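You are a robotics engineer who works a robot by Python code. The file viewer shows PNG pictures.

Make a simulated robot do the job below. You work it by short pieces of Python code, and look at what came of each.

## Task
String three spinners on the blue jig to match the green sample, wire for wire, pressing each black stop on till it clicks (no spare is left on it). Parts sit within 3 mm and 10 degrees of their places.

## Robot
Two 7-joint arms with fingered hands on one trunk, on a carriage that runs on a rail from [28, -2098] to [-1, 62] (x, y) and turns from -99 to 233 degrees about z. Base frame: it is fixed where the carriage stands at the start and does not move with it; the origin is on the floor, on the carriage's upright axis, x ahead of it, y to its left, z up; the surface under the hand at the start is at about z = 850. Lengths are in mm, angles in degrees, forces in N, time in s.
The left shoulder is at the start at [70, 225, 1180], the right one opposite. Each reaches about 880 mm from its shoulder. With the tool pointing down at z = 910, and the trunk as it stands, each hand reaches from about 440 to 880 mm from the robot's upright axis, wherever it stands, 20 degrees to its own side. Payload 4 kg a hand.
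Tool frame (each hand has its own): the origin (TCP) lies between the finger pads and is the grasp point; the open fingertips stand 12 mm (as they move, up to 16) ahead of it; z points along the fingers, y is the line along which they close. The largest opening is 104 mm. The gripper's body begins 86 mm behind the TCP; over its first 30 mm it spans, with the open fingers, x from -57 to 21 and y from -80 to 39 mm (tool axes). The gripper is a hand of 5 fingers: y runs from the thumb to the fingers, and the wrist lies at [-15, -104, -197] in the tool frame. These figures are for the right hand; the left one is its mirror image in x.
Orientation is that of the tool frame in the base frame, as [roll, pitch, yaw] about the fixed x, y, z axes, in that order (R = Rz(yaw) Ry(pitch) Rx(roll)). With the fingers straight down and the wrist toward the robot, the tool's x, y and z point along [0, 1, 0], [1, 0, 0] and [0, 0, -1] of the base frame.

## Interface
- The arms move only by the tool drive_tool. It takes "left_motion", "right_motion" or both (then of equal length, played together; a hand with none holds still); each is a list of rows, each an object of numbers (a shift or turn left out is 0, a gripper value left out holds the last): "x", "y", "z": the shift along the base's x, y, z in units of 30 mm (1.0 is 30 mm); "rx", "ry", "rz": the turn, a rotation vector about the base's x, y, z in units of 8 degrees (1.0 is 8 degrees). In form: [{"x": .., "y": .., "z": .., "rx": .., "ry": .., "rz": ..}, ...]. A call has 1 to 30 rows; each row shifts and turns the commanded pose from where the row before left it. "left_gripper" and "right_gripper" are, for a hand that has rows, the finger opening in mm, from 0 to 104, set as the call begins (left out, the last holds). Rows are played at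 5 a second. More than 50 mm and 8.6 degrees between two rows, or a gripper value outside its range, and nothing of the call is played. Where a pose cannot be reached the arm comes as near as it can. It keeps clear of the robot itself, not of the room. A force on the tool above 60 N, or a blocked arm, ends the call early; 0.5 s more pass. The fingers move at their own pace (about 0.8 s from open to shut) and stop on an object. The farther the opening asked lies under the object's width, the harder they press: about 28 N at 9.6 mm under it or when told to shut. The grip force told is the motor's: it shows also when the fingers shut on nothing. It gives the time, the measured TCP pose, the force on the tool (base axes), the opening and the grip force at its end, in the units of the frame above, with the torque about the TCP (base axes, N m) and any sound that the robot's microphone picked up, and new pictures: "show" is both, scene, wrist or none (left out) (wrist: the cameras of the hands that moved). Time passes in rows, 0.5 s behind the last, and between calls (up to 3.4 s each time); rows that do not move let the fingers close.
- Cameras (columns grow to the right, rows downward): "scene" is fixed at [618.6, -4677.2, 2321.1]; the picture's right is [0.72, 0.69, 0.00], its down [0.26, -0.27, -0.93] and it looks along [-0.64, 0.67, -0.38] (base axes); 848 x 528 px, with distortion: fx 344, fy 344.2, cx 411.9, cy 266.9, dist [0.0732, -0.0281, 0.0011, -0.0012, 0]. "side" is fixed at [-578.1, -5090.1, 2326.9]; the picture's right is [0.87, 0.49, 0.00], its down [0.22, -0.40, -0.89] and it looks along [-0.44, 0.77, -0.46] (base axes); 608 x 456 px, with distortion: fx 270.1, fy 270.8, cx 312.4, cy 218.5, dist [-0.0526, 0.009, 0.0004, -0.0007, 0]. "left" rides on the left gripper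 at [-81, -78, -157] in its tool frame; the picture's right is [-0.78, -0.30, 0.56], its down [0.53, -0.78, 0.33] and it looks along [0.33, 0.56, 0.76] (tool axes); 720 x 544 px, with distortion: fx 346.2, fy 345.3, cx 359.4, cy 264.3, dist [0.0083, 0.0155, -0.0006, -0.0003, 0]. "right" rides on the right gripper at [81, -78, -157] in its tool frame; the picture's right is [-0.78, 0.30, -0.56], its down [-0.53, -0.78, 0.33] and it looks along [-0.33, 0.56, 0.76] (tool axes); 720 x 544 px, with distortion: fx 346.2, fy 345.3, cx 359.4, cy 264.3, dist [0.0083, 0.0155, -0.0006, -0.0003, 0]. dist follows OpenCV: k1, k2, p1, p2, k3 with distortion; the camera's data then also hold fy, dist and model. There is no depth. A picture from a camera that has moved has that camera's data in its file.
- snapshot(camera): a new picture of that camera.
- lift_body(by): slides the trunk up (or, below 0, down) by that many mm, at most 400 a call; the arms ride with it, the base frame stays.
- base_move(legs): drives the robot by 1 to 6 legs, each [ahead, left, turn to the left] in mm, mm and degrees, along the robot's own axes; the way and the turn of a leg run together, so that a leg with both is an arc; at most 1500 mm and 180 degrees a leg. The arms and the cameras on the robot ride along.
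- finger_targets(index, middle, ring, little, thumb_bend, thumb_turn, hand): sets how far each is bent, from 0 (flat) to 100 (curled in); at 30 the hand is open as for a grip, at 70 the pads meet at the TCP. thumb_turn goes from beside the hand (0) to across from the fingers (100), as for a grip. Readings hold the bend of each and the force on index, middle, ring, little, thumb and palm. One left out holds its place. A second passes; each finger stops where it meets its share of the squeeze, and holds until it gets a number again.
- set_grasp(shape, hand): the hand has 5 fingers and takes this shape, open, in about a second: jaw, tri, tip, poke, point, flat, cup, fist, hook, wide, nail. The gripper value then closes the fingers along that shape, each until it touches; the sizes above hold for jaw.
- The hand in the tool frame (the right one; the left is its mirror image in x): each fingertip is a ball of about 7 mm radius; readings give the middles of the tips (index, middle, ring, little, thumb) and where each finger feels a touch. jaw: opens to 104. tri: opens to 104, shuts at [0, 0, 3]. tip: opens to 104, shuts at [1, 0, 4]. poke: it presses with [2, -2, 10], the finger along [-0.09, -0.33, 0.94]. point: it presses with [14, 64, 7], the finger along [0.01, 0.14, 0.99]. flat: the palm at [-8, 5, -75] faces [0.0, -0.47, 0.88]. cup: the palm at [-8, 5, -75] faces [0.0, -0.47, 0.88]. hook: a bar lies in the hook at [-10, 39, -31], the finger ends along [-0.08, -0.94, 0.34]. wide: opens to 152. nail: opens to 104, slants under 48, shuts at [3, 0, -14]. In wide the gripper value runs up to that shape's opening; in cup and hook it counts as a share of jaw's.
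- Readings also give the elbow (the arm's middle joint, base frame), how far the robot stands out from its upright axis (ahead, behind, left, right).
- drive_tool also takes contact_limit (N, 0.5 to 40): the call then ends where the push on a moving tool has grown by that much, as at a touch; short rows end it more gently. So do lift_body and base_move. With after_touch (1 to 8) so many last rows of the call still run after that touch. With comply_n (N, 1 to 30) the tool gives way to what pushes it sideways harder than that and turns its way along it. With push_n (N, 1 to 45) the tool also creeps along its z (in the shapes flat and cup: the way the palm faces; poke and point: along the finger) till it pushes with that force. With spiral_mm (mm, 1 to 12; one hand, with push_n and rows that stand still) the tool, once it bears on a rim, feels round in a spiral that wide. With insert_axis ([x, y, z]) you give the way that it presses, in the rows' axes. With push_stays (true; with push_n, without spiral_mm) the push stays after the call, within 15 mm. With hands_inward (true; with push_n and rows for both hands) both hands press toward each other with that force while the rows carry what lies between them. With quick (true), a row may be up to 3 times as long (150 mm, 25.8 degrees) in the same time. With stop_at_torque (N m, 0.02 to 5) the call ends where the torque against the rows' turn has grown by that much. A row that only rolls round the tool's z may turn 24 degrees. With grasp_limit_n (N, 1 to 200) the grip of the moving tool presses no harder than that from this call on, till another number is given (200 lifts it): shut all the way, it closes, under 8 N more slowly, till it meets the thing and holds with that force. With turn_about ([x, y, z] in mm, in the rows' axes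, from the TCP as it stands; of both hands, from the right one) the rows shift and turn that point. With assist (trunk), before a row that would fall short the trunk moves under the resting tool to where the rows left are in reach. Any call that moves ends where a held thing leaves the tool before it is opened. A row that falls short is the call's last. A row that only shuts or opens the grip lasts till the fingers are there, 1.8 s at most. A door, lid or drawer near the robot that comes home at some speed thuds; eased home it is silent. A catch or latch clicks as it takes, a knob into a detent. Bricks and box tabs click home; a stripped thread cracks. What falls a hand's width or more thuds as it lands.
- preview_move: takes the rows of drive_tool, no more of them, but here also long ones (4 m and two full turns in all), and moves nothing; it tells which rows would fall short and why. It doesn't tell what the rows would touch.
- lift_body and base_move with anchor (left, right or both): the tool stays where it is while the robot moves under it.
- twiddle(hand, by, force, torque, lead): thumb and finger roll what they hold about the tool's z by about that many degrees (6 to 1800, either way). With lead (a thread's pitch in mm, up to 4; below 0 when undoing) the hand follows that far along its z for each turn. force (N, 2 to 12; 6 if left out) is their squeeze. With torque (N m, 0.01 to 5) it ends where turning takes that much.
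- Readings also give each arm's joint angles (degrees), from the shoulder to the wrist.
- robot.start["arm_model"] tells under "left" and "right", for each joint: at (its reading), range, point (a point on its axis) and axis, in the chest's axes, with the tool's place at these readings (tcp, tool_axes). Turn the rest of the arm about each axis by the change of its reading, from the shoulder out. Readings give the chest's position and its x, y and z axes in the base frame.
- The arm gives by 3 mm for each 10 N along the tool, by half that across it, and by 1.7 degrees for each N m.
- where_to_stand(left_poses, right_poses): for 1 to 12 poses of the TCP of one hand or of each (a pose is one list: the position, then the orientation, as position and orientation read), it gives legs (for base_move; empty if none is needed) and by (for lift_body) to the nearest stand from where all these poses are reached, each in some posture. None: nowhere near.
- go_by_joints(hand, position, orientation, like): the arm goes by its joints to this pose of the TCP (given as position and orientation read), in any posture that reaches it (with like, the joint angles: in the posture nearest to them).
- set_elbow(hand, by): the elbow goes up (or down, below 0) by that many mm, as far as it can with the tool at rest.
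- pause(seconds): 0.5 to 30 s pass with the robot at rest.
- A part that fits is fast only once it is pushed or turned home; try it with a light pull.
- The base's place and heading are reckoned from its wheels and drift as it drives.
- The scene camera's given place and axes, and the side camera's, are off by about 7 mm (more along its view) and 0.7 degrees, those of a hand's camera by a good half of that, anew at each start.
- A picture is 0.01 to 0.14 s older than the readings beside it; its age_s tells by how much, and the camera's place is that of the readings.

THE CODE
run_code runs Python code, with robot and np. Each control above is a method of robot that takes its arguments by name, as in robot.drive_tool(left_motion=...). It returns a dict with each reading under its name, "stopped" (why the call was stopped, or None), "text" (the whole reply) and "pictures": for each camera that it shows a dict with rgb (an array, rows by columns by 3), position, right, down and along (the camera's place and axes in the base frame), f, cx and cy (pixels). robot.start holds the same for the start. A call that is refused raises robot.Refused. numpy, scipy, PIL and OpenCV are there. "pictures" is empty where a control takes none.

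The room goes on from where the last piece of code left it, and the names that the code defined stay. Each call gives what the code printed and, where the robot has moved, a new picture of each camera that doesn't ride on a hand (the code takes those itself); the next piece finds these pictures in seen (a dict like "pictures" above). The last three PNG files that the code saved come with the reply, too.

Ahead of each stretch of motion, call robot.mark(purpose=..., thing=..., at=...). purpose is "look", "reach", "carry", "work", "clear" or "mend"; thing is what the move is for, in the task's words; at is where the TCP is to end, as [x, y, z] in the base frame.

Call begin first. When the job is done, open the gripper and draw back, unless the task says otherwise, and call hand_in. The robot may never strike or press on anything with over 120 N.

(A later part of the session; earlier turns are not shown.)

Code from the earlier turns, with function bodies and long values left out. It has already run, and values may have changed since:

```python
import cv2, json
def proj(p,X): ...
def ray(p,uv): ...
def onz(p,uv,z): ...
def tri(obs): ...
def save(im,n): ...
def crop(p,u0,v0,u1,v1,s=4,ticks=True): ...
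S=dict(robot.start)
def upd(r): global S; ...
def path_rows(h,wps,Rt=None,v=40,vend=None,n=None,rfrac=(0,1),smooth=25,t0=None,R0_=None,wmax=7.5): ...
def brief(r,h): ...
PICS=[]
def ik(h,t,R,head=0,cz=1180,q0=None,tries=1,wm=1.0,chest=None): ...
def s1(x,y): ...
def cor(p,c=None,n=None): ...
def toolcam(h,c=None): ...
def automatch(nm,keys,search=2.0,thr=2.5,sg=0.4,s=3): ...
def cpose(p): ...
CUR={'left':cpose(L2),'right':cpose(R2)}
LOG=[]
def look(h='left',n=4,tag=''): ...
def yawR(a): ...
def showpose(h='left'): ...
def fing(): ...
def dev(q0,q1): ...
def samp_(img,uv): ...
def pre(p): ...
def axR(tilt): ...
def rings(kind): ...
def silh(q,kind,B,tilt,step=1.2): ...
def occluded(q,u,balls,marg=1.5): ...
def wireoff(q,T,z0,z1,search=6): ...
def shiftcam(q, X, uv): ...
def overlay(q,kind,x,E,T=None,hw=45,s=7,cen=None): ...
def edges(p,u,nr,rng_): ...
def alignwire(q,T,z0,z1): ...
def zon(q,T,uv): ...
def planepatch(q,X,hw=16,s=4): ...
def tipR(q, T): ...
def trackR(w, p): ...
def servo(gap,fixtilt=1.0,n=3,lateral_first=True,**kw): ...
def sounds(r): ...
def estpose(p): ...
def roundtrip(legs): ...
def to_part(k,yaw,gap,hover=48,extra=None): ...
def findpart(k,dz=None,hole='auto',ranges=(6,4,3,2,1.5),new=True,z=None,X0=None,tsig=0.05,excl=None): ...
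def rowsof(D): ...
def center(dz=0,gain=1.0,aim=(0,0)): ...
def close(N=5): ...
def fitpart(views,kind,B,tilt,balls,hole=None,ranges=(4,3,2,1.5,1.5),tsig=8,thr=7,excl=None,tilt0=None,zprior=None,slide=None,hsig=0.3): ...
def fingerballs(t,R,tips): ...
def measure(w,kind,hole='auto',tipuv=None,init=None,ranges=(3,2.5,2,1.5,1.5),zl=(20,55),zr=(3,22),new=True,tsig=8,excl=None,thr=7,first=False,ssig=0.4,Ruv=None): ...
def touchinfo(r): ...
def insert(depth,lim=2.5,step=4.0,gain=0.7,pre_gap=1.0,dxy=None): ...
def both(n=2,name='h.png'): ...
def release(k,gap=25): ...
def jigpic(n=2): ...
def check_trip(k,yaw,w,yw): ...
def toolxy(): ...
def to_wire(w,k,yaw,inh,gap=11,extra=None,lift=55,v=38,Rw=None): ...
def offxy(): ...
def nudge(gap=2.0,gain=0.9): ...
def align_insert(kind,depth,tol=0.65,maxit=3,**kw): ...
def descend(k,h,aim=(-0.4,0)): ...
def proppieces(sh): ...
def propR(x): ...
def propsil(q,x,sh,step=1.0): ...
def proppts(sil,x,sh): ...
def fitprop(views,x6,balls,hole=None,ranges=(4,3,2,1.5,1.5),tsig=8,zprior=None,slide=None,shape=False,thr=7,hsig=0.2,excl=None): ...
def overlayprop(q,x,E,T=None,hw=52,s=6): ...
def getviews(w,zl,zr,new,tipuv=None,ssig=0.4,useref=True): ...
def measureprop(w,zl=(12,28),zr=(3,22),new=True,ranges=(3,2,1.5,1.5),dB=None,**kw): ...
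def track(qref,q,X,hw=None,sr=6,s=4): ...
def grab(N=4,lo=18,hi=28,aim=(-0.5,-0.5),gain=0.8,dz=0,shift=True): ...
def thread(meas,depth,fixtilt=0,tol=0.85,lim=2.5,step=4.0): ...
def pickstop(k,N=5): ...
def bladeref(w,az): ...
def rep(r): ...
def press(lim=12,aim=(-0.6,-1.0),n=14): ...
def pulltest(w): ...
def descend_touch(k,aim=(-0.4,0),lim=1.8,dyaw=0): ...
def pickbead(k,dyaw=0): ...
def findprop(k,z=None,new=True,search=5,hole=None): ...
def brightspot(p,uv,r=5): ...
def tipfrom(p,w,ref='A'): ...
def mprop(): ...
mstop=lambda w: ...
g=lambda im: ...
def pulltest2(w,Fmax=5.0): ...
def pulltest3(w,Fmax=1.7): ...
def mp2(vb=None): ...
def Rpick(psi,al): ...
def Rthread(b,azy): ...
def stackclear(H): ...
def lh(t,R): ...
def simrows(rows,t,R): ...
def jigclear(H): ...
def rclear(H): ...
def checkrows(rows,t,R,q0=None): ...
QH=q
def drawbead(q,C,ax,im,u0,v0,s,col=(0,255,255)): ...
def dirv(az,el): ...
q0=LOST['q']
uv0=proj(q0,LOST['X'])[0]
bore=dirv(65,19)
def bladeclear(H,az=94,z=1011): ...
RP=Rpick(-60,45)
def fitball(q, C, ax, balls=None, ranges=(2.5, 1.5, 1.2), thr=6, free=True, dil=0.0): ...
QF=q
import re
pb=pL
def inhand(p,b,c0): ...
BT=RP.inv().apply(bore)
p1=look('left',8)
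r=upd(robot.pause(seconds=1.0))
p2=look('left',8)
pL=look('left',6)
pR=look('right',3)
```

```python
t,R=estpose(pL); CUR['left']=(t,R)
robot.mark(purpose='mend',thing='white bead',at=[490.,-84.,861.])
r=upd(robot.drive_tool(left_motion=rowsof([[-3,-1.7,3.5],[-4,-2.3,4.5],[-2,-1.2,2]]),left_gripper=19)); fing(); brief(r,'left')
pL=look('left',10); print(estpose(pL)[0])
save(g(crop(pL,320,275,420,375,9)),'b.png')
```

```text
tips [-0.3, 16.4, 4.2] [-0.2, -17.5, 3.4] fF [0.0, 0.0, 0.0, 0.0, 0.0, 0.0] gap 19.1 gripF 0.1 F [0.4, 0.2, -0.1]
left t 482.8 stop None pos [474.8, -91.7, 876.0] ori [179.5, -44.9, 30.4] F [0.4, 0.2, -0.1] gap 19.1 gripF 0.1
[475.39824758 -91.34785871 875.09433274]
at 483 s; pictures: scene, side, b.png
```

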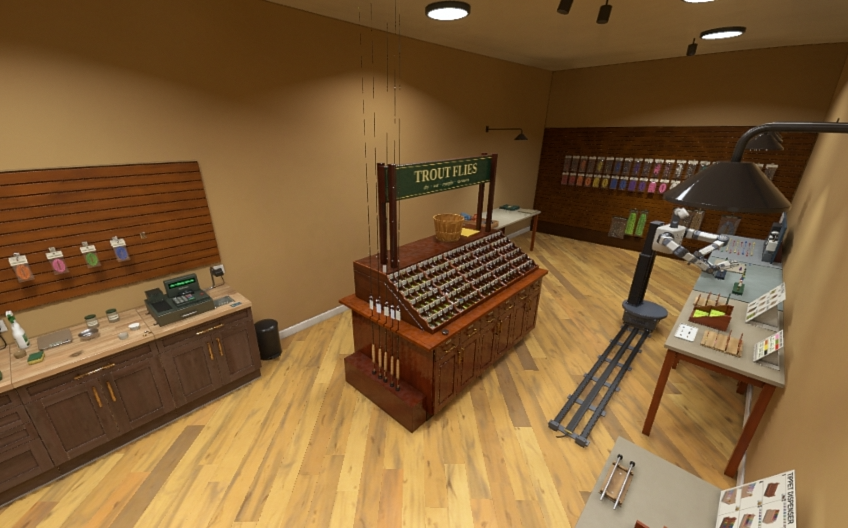

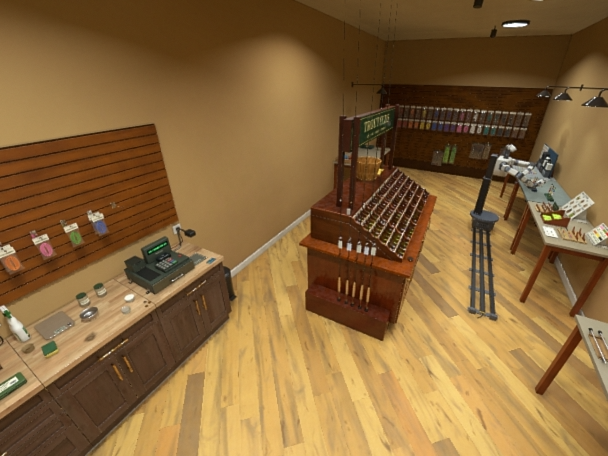

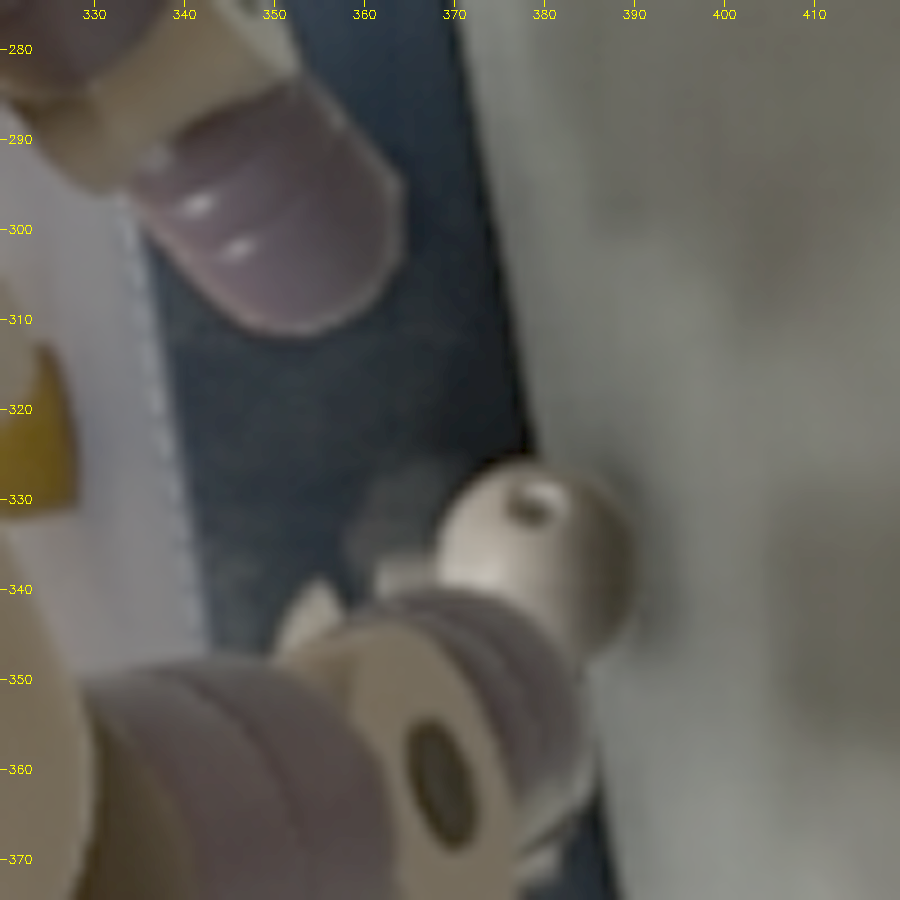

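```python
t,R=estpose(pL); q=cor(pL); q['position']=t+R.apply(toolcam('left')['position']); Q3=q
C0=onz(q,[379,337],857.5)
C,e,u=fitball(q,C0,dirv(45,0),balls=fingerballs(t,R,S['left_fingertips']),free=False); print(C0.round(1),C.round(1),proj(q,C))
C=onz(q,proj(q,C)[0],857.5); print(C)
for uv in [(370.8,278),(375.3,305),(378.5,324),(388.3,373)]: print('foot',onz(q,uv,850.8).round(1))
def boredir(q,C,uv,rr=6.0):
    d=ray(q,uv); o=q['position']-C; b_=o@d; disc=b_*b_-(o@o-rr*rr); s=-b_-np.sqrt(max(disc,0)); v=o+s*d; return v/np.linalg.norm(v)
for rr in (5.5,6.0,6.3):
    v=-boredir(q,C,[379,330.3],rr); print(rr,v.round(2),np.degrees(np.arctan2(v[1],v[0])).round(),np.degrees(np.arcsin(v[2])).round())
v=-boredir(q,C,[379,330.3])
im=g(crop(pL,360,318,398,356,20)); save(np.hstack([im,drawbead(q,C,v,im.copy(),360,318,20)]),'b.png')
```

```text
[494.1 -79.5 857.5] [494.  -79.1 857.4] [[379.29782759 337.62035125]]
[493.7302346  -79.16948661 857.5       ]
foot [ 508.6 -116.2  850.8]
foot [509.4 -98.3 850.8]
foot [509.9 -85.8 850.8]
foot [508.3 -54.4 850.8]
5.5 [ 0.55  0.84 -0.07] 57.0 -4.0
6.0 [ 0.62  0.78 -0.11] 51.0 -6.0
6.3 [ 0.65  0.75 -0.12] 49.0 -7.0
at 483 s; pictures: b.png
```

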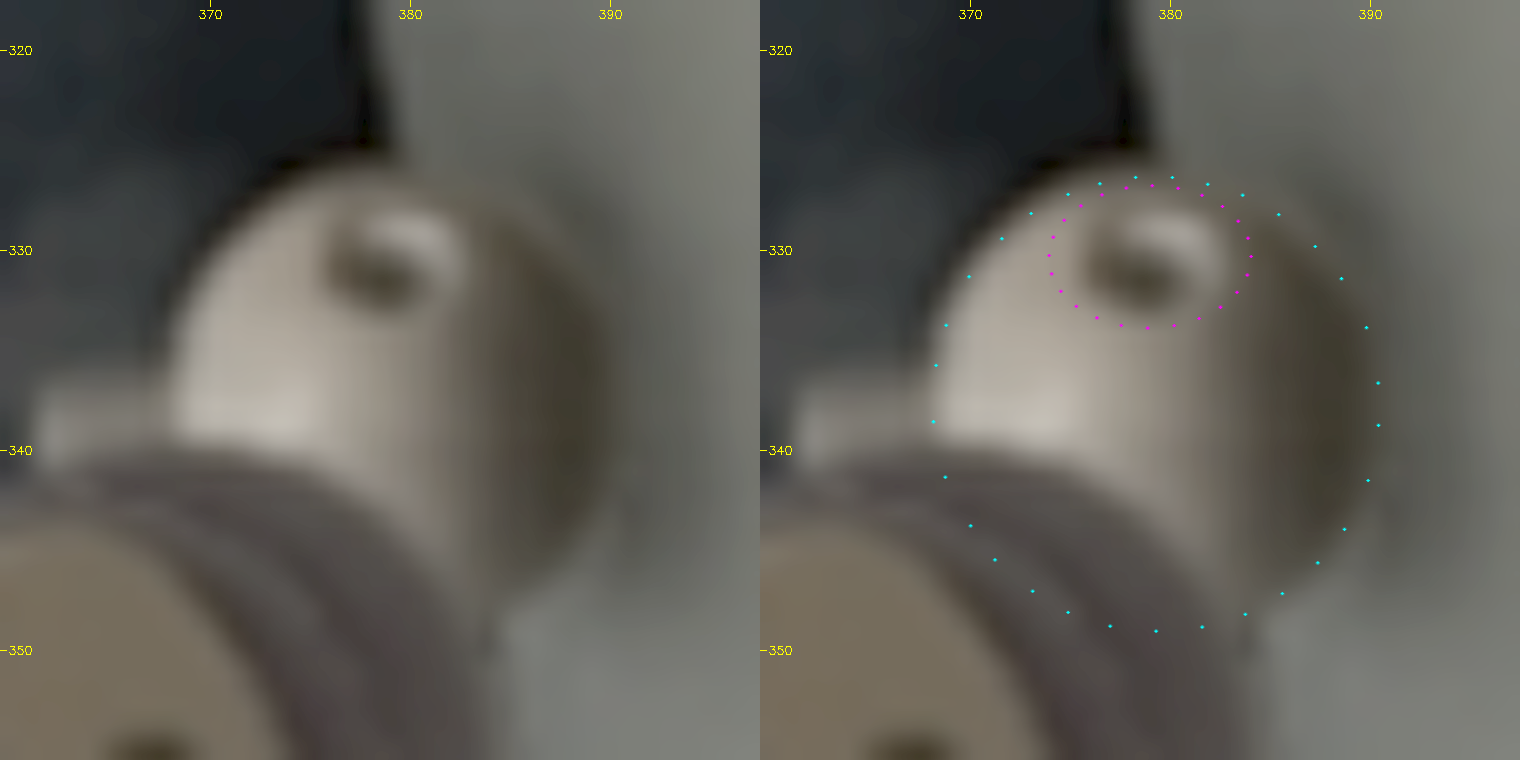

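```python
sel=[]
last=None
for i,p in enumerate(PICS):
    if p['cam']!='left': continue
    s=p['S']; tc=s.get('left_touch'); f=s['left_finger forces']
    if min(f[0],f[4])>1 and s['left_position'][2]<900:
        tp=s['left_fingertips']; print(i,s['clock'],p['tag'],np.round(s['left_position']),tp[0],tp[4],None if not tc else (tc[0],tc[4]),f[0],f[4]); sel.append(i)
ims=[g(crop(PICS[i],337,300,387,350,6,ticks=False)) for i in sel]
for im,i in zip(ims,sel): cv2.putText(im,str(i),(4,16),0,0.6,(255,255,0),1)
while len(ims)%6: ims.append(np.zeros_like(ims[0]))
save(np.vstack([np.hstack(ims[j:j+6]) for j in range(0,len(ims),6)]),'b.png')
```

```text
8 18.0 held skirt_white [642. 343. 879.] [0.3, 23.7, 3.8] [-0.1, -2.8, 1.5] ([-1.8, 21.2, 6.1], [0.6, 3.9, 4.2]) 4.2 2.7
24 43.4  [399. 328. 862.] [-1.2, 9.9, 4.0] [0.1, -12.3, 3.0] ([-2.2, 5.4, 5.4], [0.6, -5.2, 4.4]) 4.1 4.1
34 60.1  [412. 284. 864.] [-2.6, 8.9, 3.3] [0.8, -13.3, 3.4] ([-1.6, 3.2, 5.2], [0.4, -7.1, 4.3]) 4.8 5.2
46 74.3  [417. 603. 862.] [-0.9, 8.6, 5.6] [-0.4, -11.8, 3.1] ([-2.5, 5.6, 7.1], [0.6, -6.7, 4.9]) 7.7 5.9
47 75.5  [419. 602. 890.] [-0.7, 9.7, 5.2] [-0.4, -11.8, 3.1] ([-1.5, 4.6, 6.4], [0.2, -6.0, 4.7]) 5.0 5.1
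60 93.2  [740. 223. 862.] [-1.1, 11.2, 3.8] [0.5, -13.6, 3.5] ([0.7, 4.8, 4.3], [-1.0, -8.0, 3.3]) 2.7 2.8
74 109.5  [593. 228. 875.] [-1.5, 7.3, 5.0] [-0.4, -11.1, 2.5] ([-1.5, 3.6, 6.9], [-1.4, -4.7, 3.9]) 4.6 3.6
75 110.5  [593. 227. 894.] [-1.5, 7.3, 5.0] [-0.4, -11.1, 2.5] ([-0.7, 1.6, 4.0], [-1.2, -5.7, 4.1]) 3.5 3.4
96 129.0  [564. 399. 875.] [-1.5, 10.5, 4.3] [-0.9, -11.6, 3.3] ([-1.4, 9.3, 9.4], [-2.1, -7.2, 5.5]) 6.0 3.4
108 144.6  [436. 229. 862.] [-0.9, 10.2, 3.8] [0.3, -10.8, 2.3] ([-1.4, 6.6, 4.1], [-0.3, -6.2, 3.1]) 4.8 4.8
130 175.7  [401. 362. 867.] [-1.0, 11.0, 4.1] [-0.7, -15.1, 2.6] ([-0.9, 5.8, 5.0], [0.1, -8.5, 3.6]) 4.6 4.7
143 191.0  [554. 197. 874.] [-0.1, 12.3, 3.8] [0.5, -10.9, 2.2] ([-1.9, 9.4, 8.5], [0.1, -5.5, 4.1]) 4.9 2.9
156 206.0  [669. 565. 863.] [-1.1, 10.5, 4.2] [0.3, -12.9, 2.5] ([-1.1, 6.6, 3.3], [-0.1, -5.9, 3.3]) 3.5 3.4
169 223.6  [504. 595. 863.] [-1.6, 10.1, 4.6] [0.0, -12.3, 3.8] ([-2.0, 5.8, 5.7], [-0.6, -10.0, 8.0]) 3.5 4.7
183 241.9  [635.  66. 861.] [-0.5, 7.0, 4.5] [-0.2, -11.2, 3.0] ([-0.9, 2.6, 3.3], [-0.6, -5.0, 2.8]) 3.6 3.6
184 241.9 held [635.  66. 861.] [-0.5, 7.0, 4.5] [-0.2, -11.2, 3.0] ([-0.9, 2.6, 3.3], [-0.6, -5.0, 2.8]) 3.6 3.6
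198 259.5  [598. 478. 875.] [-1.1, 11.0, 4.9] [-0.8, -11.7, 2.6] ([-1.8, 8.8, 9.4], [-0.6, -6.3, 3.5]) 5.3 2.9
211 276.4  [546. 491. 874.] [-0.7, 12.3, 3.8] [0.1, -11.2, 3.4] ([-1.2, 7.5, 4.3], [0.3, -6.5, 3.4]) 4.8 4.4
308 374.6  [624. 414. 877.] [-1.1, 11.5, 5.1] [0.0, -15.4, 3.1] ([-0.2, 7.4, 5.7], [-0.7, -9.0, 4.3]) 4.8 4.7
319 395.3  [635. 143. 864.] [-0.9, 9.9, 4.9] [-0.3, -12.5, 2.7] ([0.3, 4.6, 5.1], [-1.2, -6.9, 3.7]) 4.9 4.7
338 427.9  [810. 431. 862.] [-0.4, 10.8, 5.0] [0.1, -11.1, 3.8] ([-2.7, 7.5, 6.6], [0.9, -4.5, 5.3]) 5.2 4.3
351 442.7  [600. 318. 874.] [-0.7, 11.5, 3.9] [0.5, -11.5, 2.7] ([-2.9, 9.1, 9.4], [0.8, -5.6, 3.7]) 5.5 3.1
362 456.6  [507. 378. 874.] [-0.7, 7.4, 4.4] [0.1, -8.6, 3.4] ([0.0, 5.1, 6.0], [-1.5, -5.2, 5.1]) 7.2 6.6
380 474.5  [486. -85. 862.] [-0.8, 11.6, 3.2] [-0.1, -13.0, 2.5] ([-1.6, 7.2, 6.0], [-1.2, -7.1, 6.3]) 3.0 2.5
at 483 s; pictures: b.png
```

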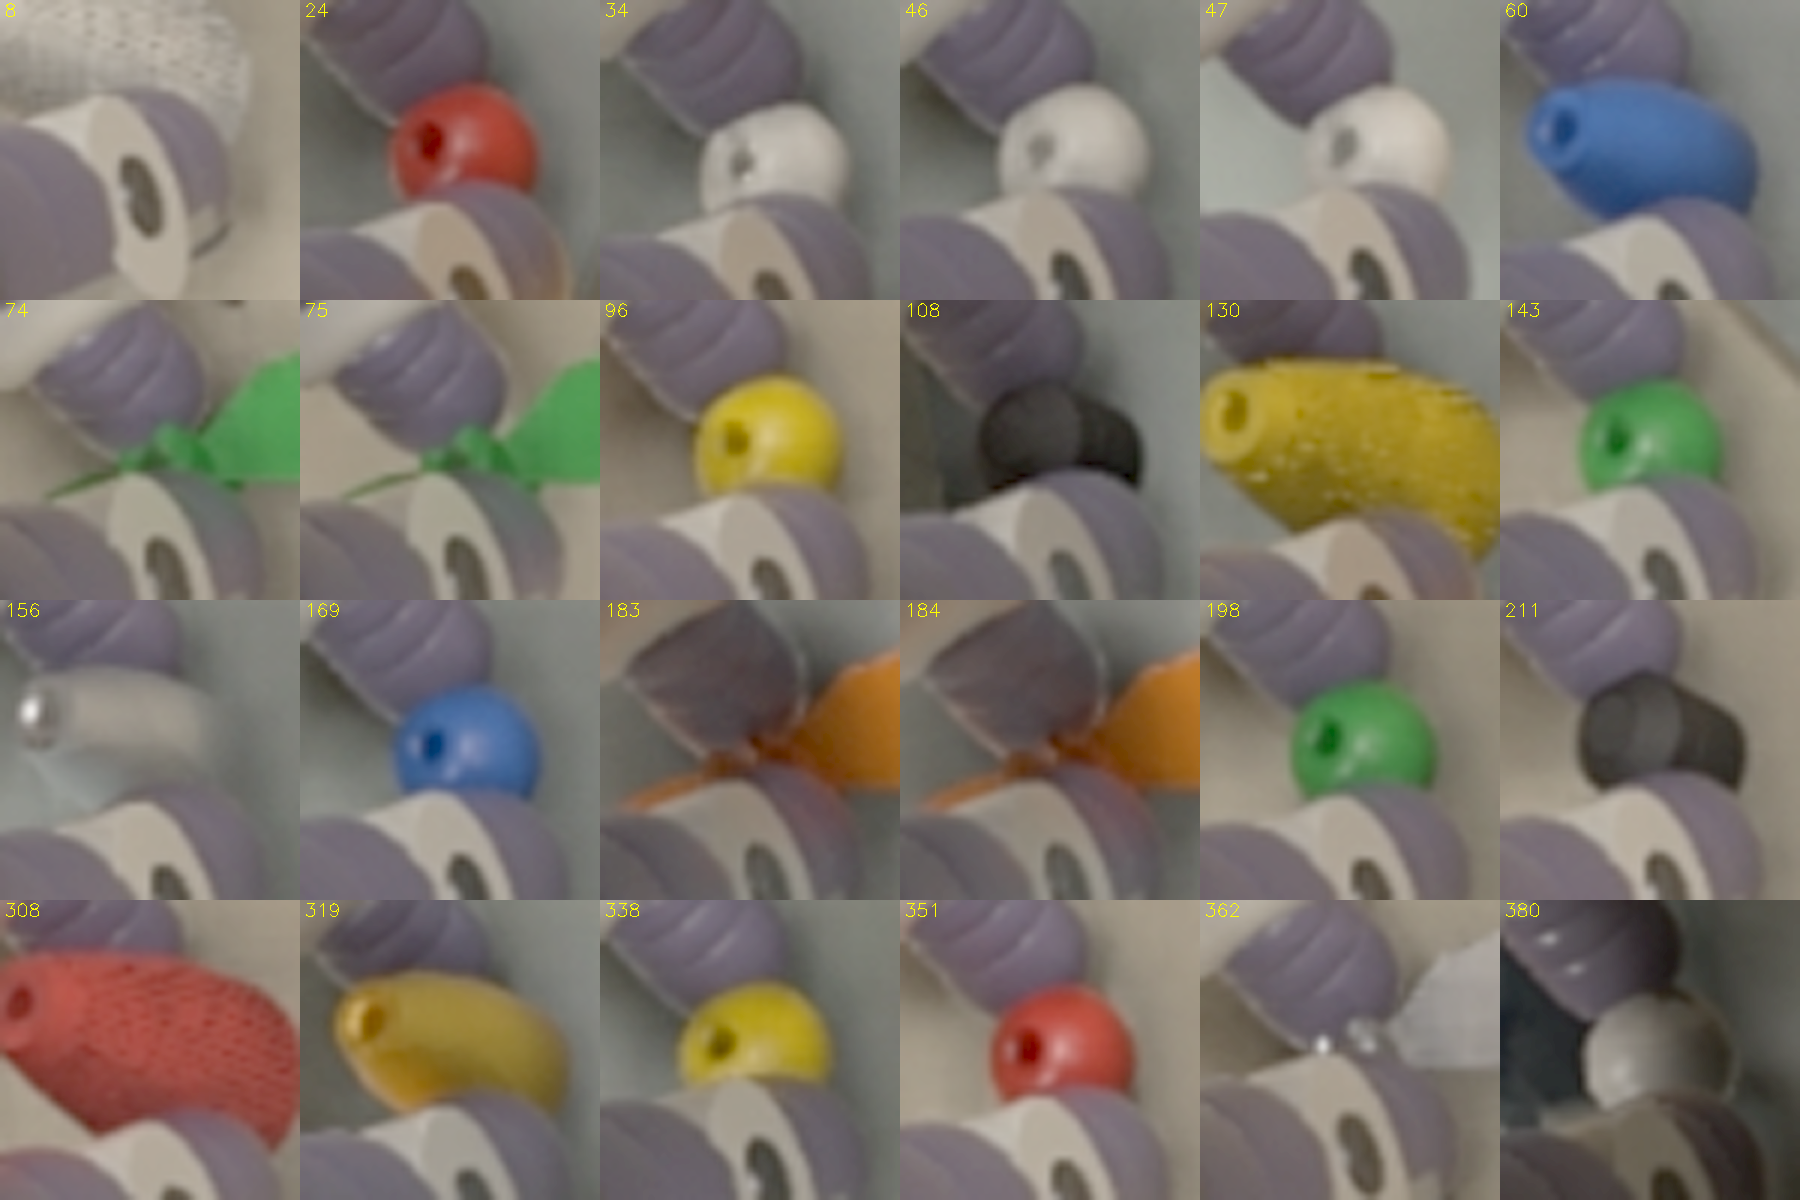

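```python
def edgeline(q,X0,X1,n=30,rg=3):
    X=np.linspace(X0,X1,n); u=proj(q,X); tg=u[-1]-u[0]; tg/=np.linalg.norm(tg); nr=np.tile([-tg[1],tg[0]],(n,1)); pre(q)
    off,st=edges(q,u,nr,rg); e=u+off[:,None]*nr
    return np.array([onz(q,a,X0[2]) for a in e]),st,e
im=g(crop(q0,450,330,600,470,7))
for xx,zz,col in ((505.3,849.6,(255,0,0)),(505.3,876.6,(0,255,0))):
    for a in proj(q0,np.c_[np.full(20,xx),np.linspace(-130,-20,20),np.full(20,zz)]): cv2.circle(im,tuple(((a-[450,330]+.5)*7).round().astype(int)),2,col,-1)
save(im,'a.png')
for nm,qq,yr in (('top',q0,(-125,-100)),('top',q0,(-75,-30)),('hover',QH,(-125,-100)),('hover',QH,(-60,-20)),('final',QF,(-125,-110)),('final',QF,(-55,-20)),('last',Q3,(-125,-95)),('last',Q3,(-50,-20))):
    x0={'top':505.3,'hover':508.5,'final':512,'last':512}[nm]
    P,st,e=edgeline(qq,[x0,yr[0],849.6],[x0,yr[1],849.6]); print(nm,yr,'foot',np.median(P,0).round(1),P[:,0].std().round(1),st.mean().round(),'cam',qq['position'].round(1))
print('bead', onz(q0,uv0,856.3).round(1),onz(QH,[398.6,340.7],856.3).round(1),onz(QF,[362.35,324.9],856.3).round(1),onz(Q3,[379.3,337.5],856.3).round(1))
```

```text
top (-125, -100) foot [ 505.7 -112.5  849.6] 0.1 35.0 cam [ 430.3 -104.4 1211.8]
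top (-75, -30) foot [506.6 -52.4 849.6] 0.9 30.0 cam [ 430.3 -104.4 1211.8]
hover (-125, -100) foot [ 508.3 -112.5  849.6] 0.2 43.0 cam [ 289.1 -110.7  965.2]
hover (-60, -20) foot [507.5 -40.3 849.6] 0.2 48.0 cam [ 289.1 -110.7  965.2]
final (-125, -110) foot [ 511.5 -117.4  849.6] 2.8 43.0 cam [303.8 -98.4 911.9]
final (-55, -20) foot [511.  -37.8 849.6] 1.5 44.0 cam [303.8 -98.4 911.9]
last (-125, -95) foot [ 511.6 -110.   849.6] 0.1 50.0 cam [ 294.  -104.2  926. ]
last (-50, -20) foot [510.7 -35.4 849.6] 0.2 54.0 cam [ 294.  -104.2  926. ]
bead [487.6 -85.8 856.3] [489.  -84.9 856.3] [491.1 -83.9 856.3] [497.2 -78.8 856.3]
at 483 s; pictures: a.png
```

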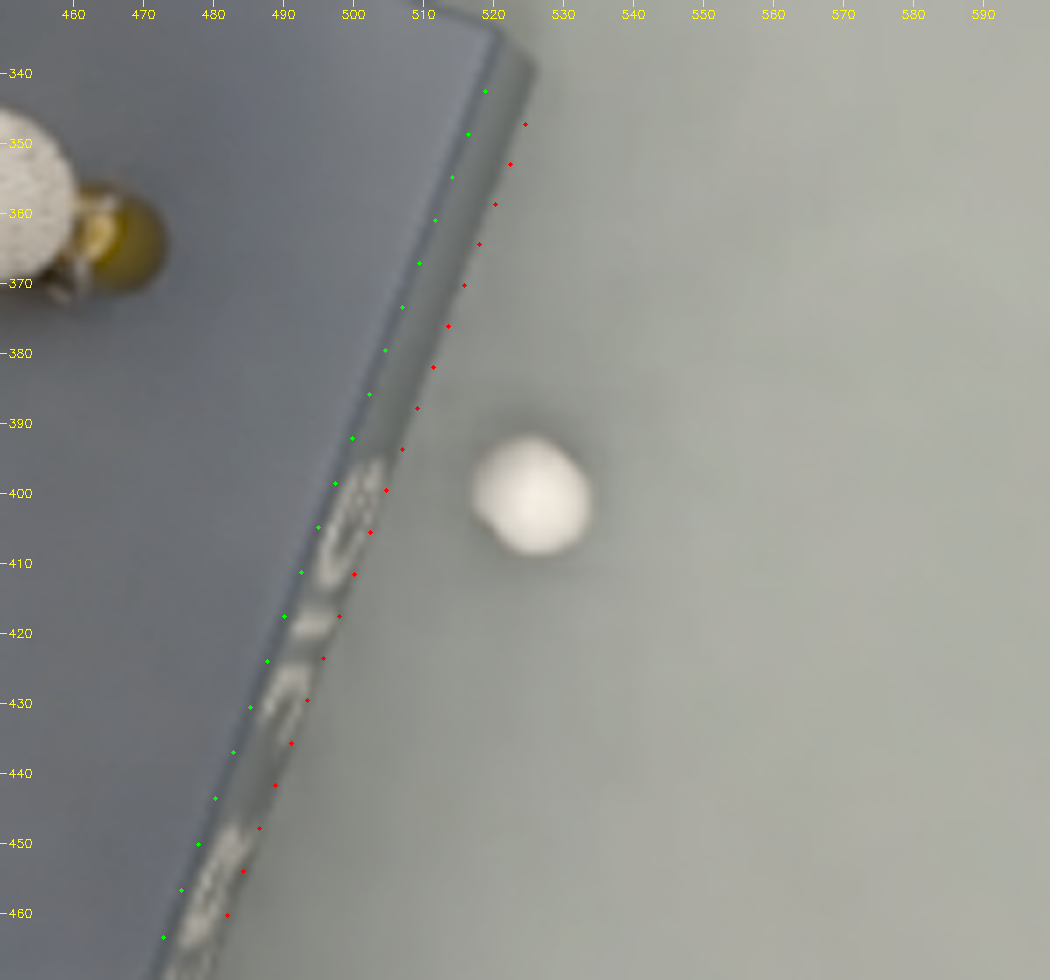

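```python
t,R=estpose(pL); CUR['left']=(t,R); FC=np.array([-0.5,-0.5,3.7])
qn=np.array(S['left_joint angles'])
for psi,al in [(-88,30),(-88,38),(-88,45)]:
    Rp=Rpick(psi,al); tp=np.array([496.2,-79,858.3])-Rp.apply(FC); H=lh(tp,Rp); qq,e,m,el=ik('left',tp,Rp,head=-12,q0=qn); tb=tp+[-45,0,0]; q2,e2,m2,_=ik('left',tb,Rp,head=-12,q0=qq)
    print(psi,al,tp.round(1),'jig',round(jigclear(H),1),'stack',stackclear(H),'right',round(rclear(H)),'ik',round(e,1),round(m),qq.round(),round(m2),q2.round(),roundtrip([(tp+[0,0,15],Rp),(tp,Rp),(tb,Rp)]))
for yaw in (-60,-38,-20,0,15):
  for al in (0,20,40):
    Rp=Rpick(yaw,al); tp=np.array([452,-79,858.3])-Rp.apply(FC); H=lh(tp,Rp); qq,e,m,el=ik('left',tp,Rp,head=-12,q0=qn)
    print('regrip',yaw,al,'stack',stackclear(H),'jig',round(jigclear(H)),'right',round(rclear(H)),'ik',round(e,1),round(m),qq.round())
```

```text
-88 30 [494.8 -79.5 861.8] jig -0.1 stack [74. 39. 14.] right 52 ik 0.0 25 [  85.   35. -111.  119.   28.  -45.   27.] 18 [  82.   35. -110.  126.   23.  -52.   31.] every row is in reach
-88 38 [494.3 -79.6 861.5] jig -0.1 stack [97. 53. 23.] right 61 ik 0.0 23 [  84.   34. -114.  121.   15.  -51.   32.] 16 [  79.   33. -111.  128.   12.  -60.   32.] every row is in reach
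-88 45 [494.  -79.6 861.3] jig -0.1 stack [112.  54.  26.] right 70 ik 0.0 21 [  79.   34. -112.  123.    6.  -57.   31.] 15 [  75.   32. -111.  129.    3.  -66.   31.] every row is in reach
regrip -60 0 stack [70. 31.  5.] jig 22 right 67 ik 0.0 25 [  79.   37. -100.  119.   47.  -51.   48.]
regrip -60 20 stack [132.  69.  34.] jig 32 right 66 ik 0.0 21 [  82.   28. -107.  123.   30.  -70.   56.]
regrip -60 40 stack [161.  96.  59.] jig 36 right 78 ik 0.0 21 [  83.   16. -116.  123.   19.  -90.   60.]
regrip -38 0 stack [102.  35.   9.] jig 18 right 72 ik 0.0 22 [ 72.  33. -94. 122.  35. -71.  70.]
regrip -38 20 stack [140.  72.  22.] jig 22 right 69 ik 0.0 24 [  89.   17. -114.  120.   37.  -83.   82.]
regrip -38 40 stack [167.  96.  48.] jig 25 right 65 ik 0.0 17 [  92.    2. -121.  114.   40.  -98.   82.]
regrip -20 0 stack [105.  36.  21.] jig 13 right 77 ik 0.0 23 [ 74.  28. -97. 121.  33. -85.  90.]
regrip -20 20 stack [143.  66.  19.] jig 16 right 66 ik 0.0 14 [  80.   14. -104.  114.   38. -101.   88.]
regrip -20 40 stack [168.  89.  33.] jig 15 right 61 ik 0.0 15 [  95.   -6. -123.  104.   57. -100.   94.]
regrip 0 0 stack [107.  31.  21.] jig 12 right 72 ik 0.0 19 [  78.   20. -101.  118.   39.  -96.  112.]
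regrip 0 20 stack [137.  54.  20.] jig 12 right 45 ik 0.0 22 [  98.    1. -120.  106.   64.  -93.  114.]
regrip 0 40 stack [161.  82.  19.] jig 6 right 32 ik 0.0 12 [  96.  -11. -124.   91.   73. -103.  101.]
regrip 15 0 stack [103.  36.  26.] jig 13 right 45 ik 0.0 26 [  96.   10. -118.  114.   57.  -89.  137.]
regrip 15 20 stack [128.  48.  13.] jig 11 right 21 ik 0.0 17 [  96.   -1. -118.   99.   72.  -98.  122.]
regrip 15 40 stack [155.  70.  13.] jig 3 right -3 ik 0.0 10 [  95.  -13. -124.   82.   83. -105.  106.]
at 483 s; pictures: scene, side
```

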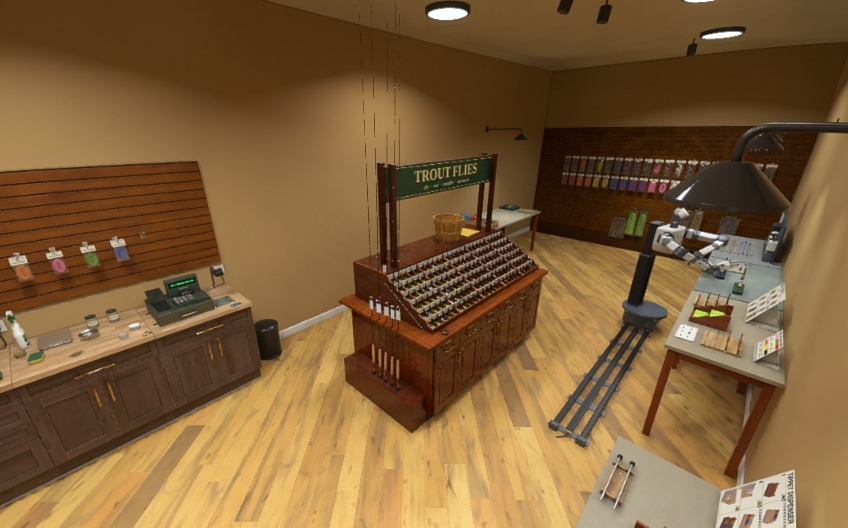

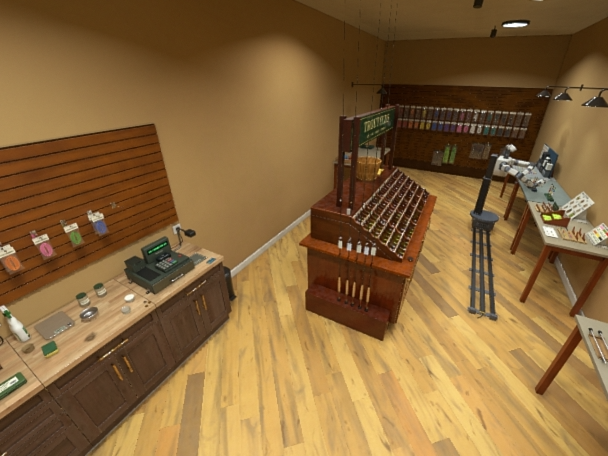

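```python
RP=Rpick(-88,38); BW=np.array([493.2,-79.0,857.0])
rows=path_rows('left',[[486.5,-81,881.5],[493.8,-79.6,874],[493.8,-79.6,864.5]],RP,n=8,smooth=5,t0=t,R0_=R,rfrac=(0,0.58))
for tt,RR in simrows(rows,t,R):
    tips=RR.apply([[-0.5,19,4],[-0.2,-19.5,3]])+tt; print(tt.round(1),'bead gap',(np.linalg.norm(tips-BW,axis=1)-14.5).round(1),'jig',round(jigclear(lh(tt,RR)),1))
rows+=rowsof([[0,0,-0.7]]*9)
r=upd(robot.drive_tool(left_motion=rows,left_gripper=23,contact_limit=2.0)); brief(r,'left'); print(touchinfo(r),r.get('left_touch')); fing()
pL=look('left',8); print(estpose(pL)[0],cpose(pL)[0])
save(g(crop(pL,315,270,415,380,8)),'b.png')
```

```text
[477.  -89.9 876. ] bead gap [17.1 15.1] jig 10.1
[480.2 -86.9 877.8] bead gap [16.2 13.7] jig 8.6
[484.1 -83.3 880. ] bead gap [15.3 13.7] jig 6.8
[488.2 -80.9 879.4] bead gap [13.5 12.7] jig 5.1
[492.  -80.  875.5] bead gap [10.5 10. ] jig 2.3
[493.7 -79.6 870.4] bead gap [7.6 7.4] jig 0.5
[493.8 -79.6 866.5] bead gap [6.2 5.8] jig 0.4
[493.8 -79.6 864.5] bead gap [5.7 5.2] jig 0.4
left t 486.0 stop stopped in row 13 (left hand): the force on the tool changed by as much as was asked; the commanded pose now lies on the row's line, as far along as the tool got pos [493.8, -78.8, 862.1] ori [-180.0, -37.8, 2.2] F [0.4, 0.0, 0.7] gap 22.3 gripF 0.1
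([], "stopped in row 13 (left hand): the force on the tool changed by as much as was asked; the commanded pose now lies on the row's line, as far along as the tool got") None
tips [0.0, 19.0, 4.6] [0.0, -19.3, 3.7] fF [0.2, 0.0, 0.0, 0.0, 0.0, 0.0] gap 22.3 gripF 0.1 F [0.4, 0.0, 0.7]
[493.46814982 -79.12558015 862.56832113] [493.13629965 -79.4511603  863.03664225]
at 486 s; pictures: scene, side, b.png
```

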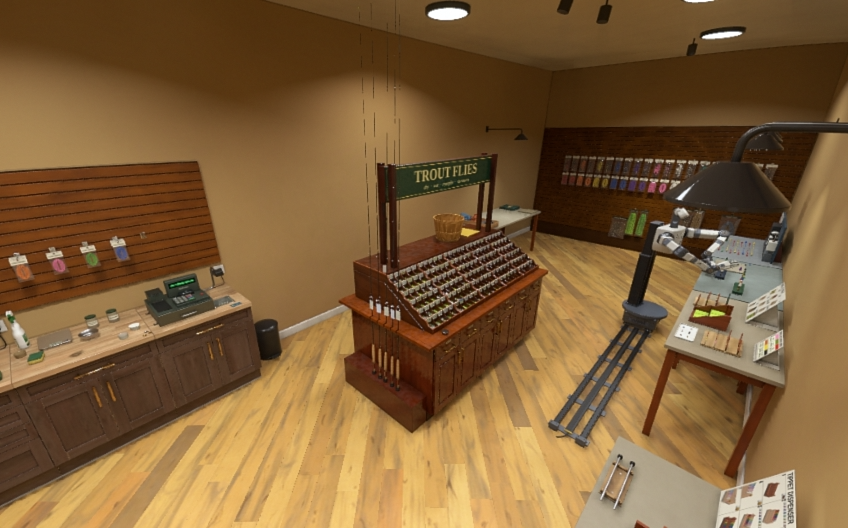

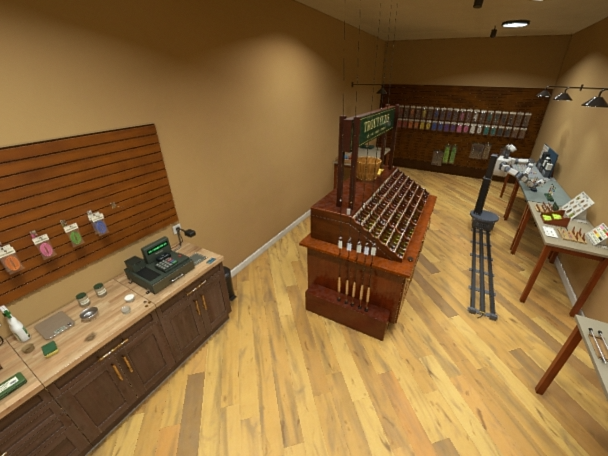

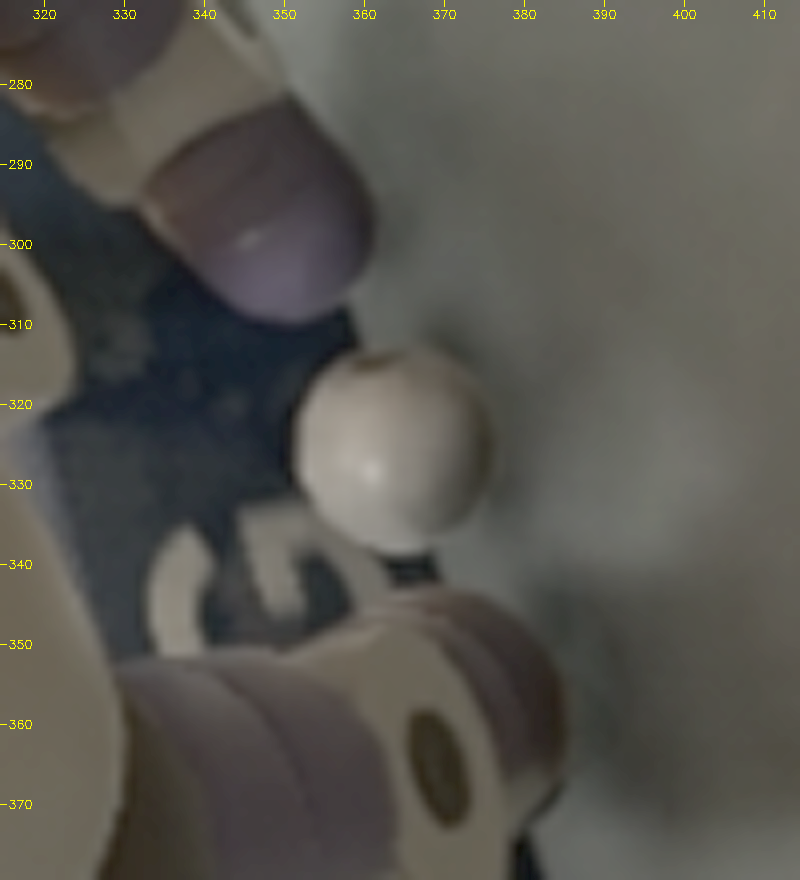

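```python
t,R=estpose(pL); q=cor(pL); q['position']=t+R.apply(toolcam('left')['position']); Q4=q; T4=(t,R)
C0=onz(q,[364,325.7],857.3); C,e,u=fitball(q,C0,dirv(52,-6),free=False); uvc=proj(q,C)[0]; print(C0,uvc)
X,res_=tri([(q,uvc),(Q3,np.array([379.3,337.5]))]); print('tri',X.round(1),res_,'tool',R.inv().apply(X-t).round(1))
for z in (858,857.4,856.8,856.3): X=onz(q,uvc,z); print(z,X.round(1),R.inv().apply(X-t).round(1))
for yr in ((-128,-112),(-50,-20)):
    P,st,e=edgeline(q,[509,yr[0],849.6],[509,yr[1],849.6]); print('foot',np.median(P,0).round(1),P[:,0].std().round(1))
print('line centre',(t+R.apply(FC)).round(1),'cam',q['position'].round(1))
v=-boredir(q,C,[361,314.3]); print(v.round(2),np.degrees(np.arctan2(v[1],v[0])).round(),np.degrees(np.arcsin(v[2])).round())
im=g(crop(pL,345,307,383,345,20)); save(np.hstack([drawbead(q,C,dirv(52,-6),im.copy(),345,307,20),drawbead(q,C,dirv(50,-14),im.copy(),345,307,20)]),'b.png')
```

```text
[496.55262168 -78.59939513 857.3       ] [364.0426744  325.44154926]
tri [497.  -78.9 856.7] [array([ 0.6, -0.1]), array([-0.5, -0. ])] tool [-0.8 -0.1  6.8]
858 [494.9 -78.  858. ] [-1.6 -1.   4.5]
857.4 [496.2 -78.6 857.4] [-1.  -0.4  5.8]
856.8 [497.5 -79.1 856.8] [-0.4  0.2  7. ]
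856.3 [498.5 -79.6 856.3] [0.1 0.7 8. ]
foot [ 511.4 -121.9  849.6] 2.1
foot [511.8 -35.4 849.6] 0.1
line centre [495.3 -78.5 859.3] cam [334.5  -6.5 934. ]
[ 0.39  0.91 -0.12] 67.0 -7.0
at 486 s; pictures: b.png
```

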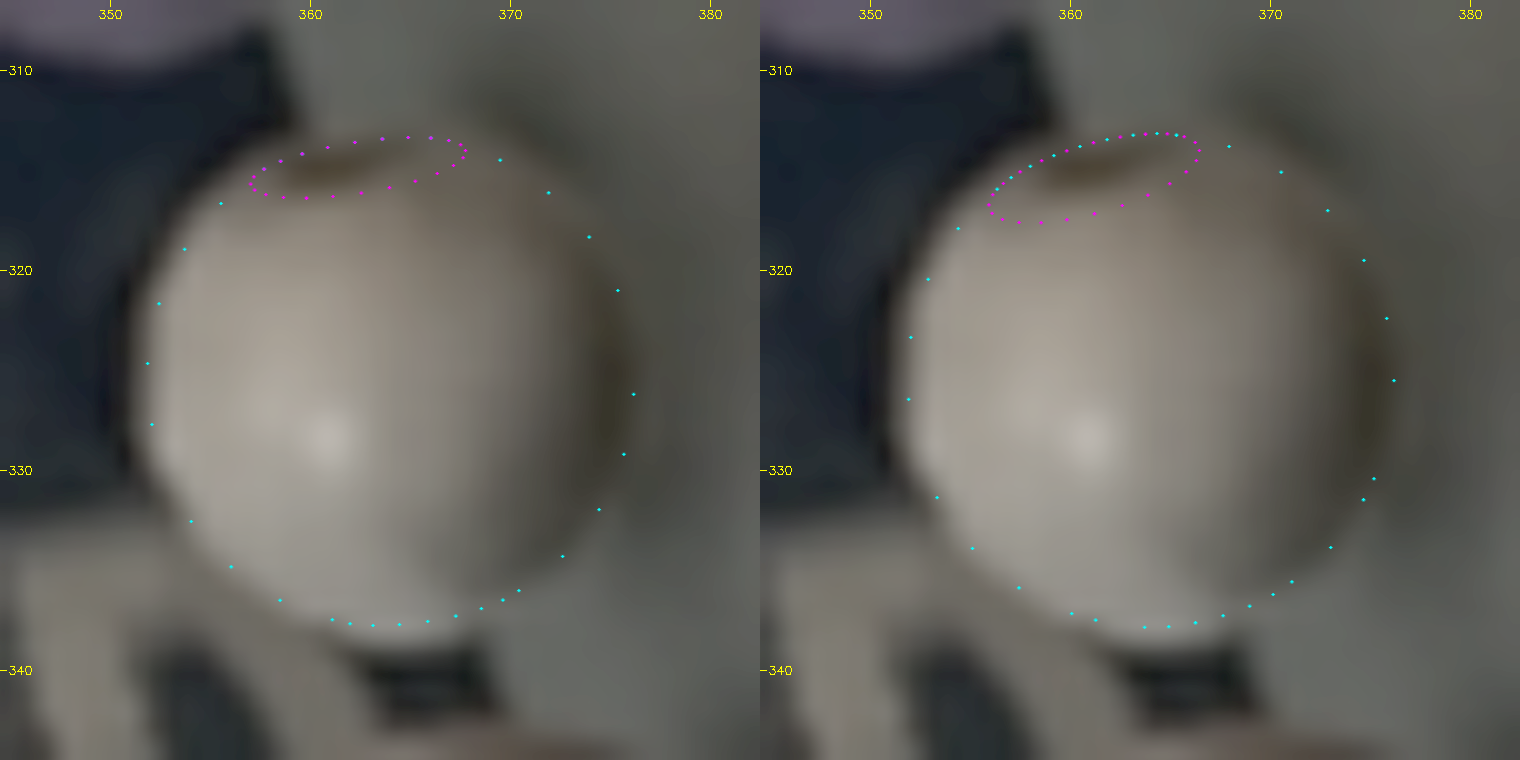

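```python
r=upd(robot.drive_tool(left_motion=rowsof([[0.8,0,0.2]]+[[0.8,0,0]]*9),contact_limit=1.8)); brief(r,'left'); print(touchinfo(r),r.get('left_touch')); fing()
pL=look('left',8); t,R=estpose(pL); print(t,cpose(pL)[0]); q=cor(pL); q['position']=t+R.apply(toolcam('left')['position'])
print('line centre',(t+R.apply(FC)).round(1), proj(q,[497,-78.9,856.7]))
save(g(crop(pL,315,270,415,380,8)),'b.png')
```

```text
left t 487.3 stop stopped in row 4 (left hand): the force on the tool changed by as much as was asked; the commanded pose now lies on the row's line, as far along as the tool got pos [493.9, -78.7, 861.7] ori [-180.0, -37.8, 2.2] F [-1.0, 0.0, -0.8] gap 22.3 gripF 0.0
([], "stopped in row 4 (left hand): the force on the tool changed by as much as was asked; the commanded pose now lies on the row's line, as far along as the tool got") [[5.1, 18.3, 10.3], None, None, None, None]
tips [0.0, 17.9, 3.7] [0.0, -19.3, 3.7] fF [1.0, 0.0, 0.1, 0.1, 0.1, 0.0] gap 22.3 gripF 0.0 F [-1.0, 0.0, -0.8]
[494.2532705  -78.78862604 861.64608885] [494.60654101 -78.87725209 861.59217769]
line centre [496.1 -78.2 858.4] [[363.30296838 324.47819197]]
at 487 s; pictures: scene, side, b.png
```

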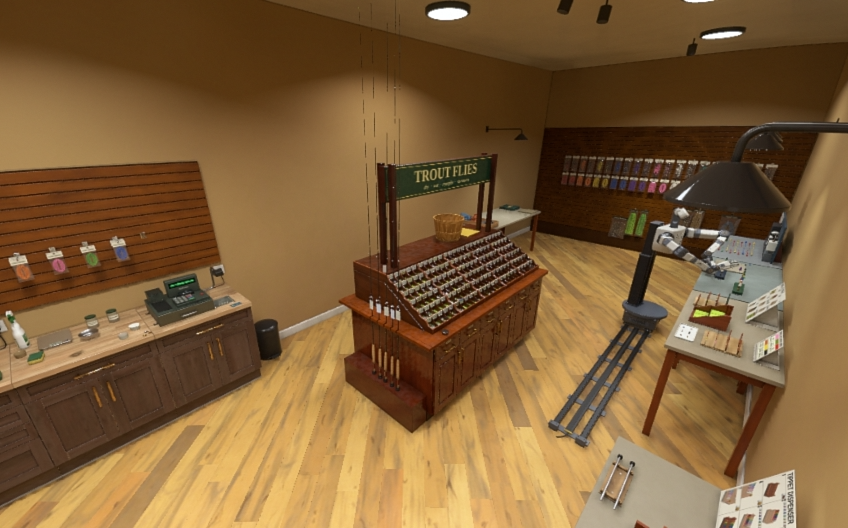

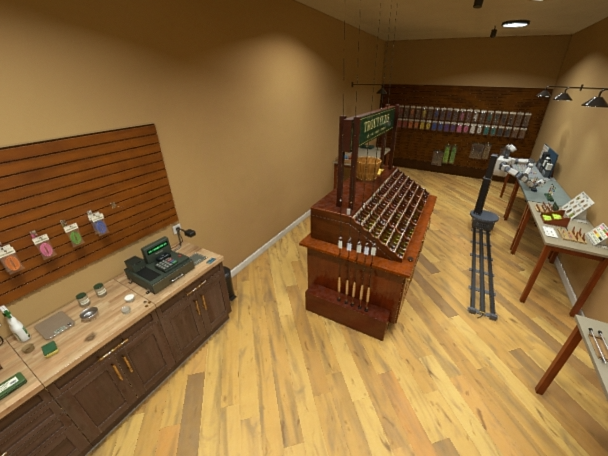

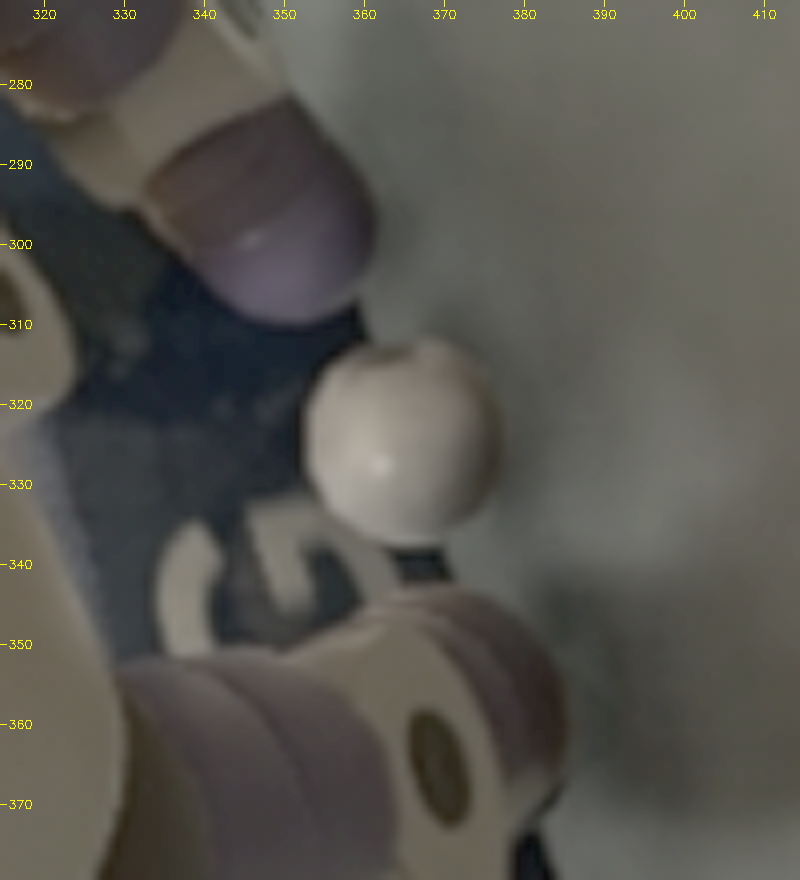

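```python
pb=pL
r=upd(robot.drive_tool(left_motion=rowsof([[-0.5,0.4,0.0]]+[[0,0,0]]*4),left_gripper=0,grasp_limit_n=2)); fing(); print('touch',r.get('left_touch'),'t',r['clock'],r.get('left_mean force'))
pL=look('left',8); t,R=estpose(pL); CUR['left']=(t,R); print(t)
save(g(np.hstack([crop(pb,330,285,410,365,10),crop(pL,330,285,410,365,10)])),'b.png')
```

```text
tips [-0.9, 11.5, 4.3] [0.1, -12.6, 2.8] fF [2.6, 0.1, 0.0, 0.0, 2.0, 0.0] gap 9.5 gripF 1.9 F [0.5, 0.0, 1.5]
touch [[-2.3, 7.2, 5.9], None, None, None, [-1.2, -6.7, 4.3]] t 488.9 [0.08, -0.51, 1.6]
[493.93529593 -78.70282194 861.84130526]
at 489 s; pictures: scene, side, b.png
```

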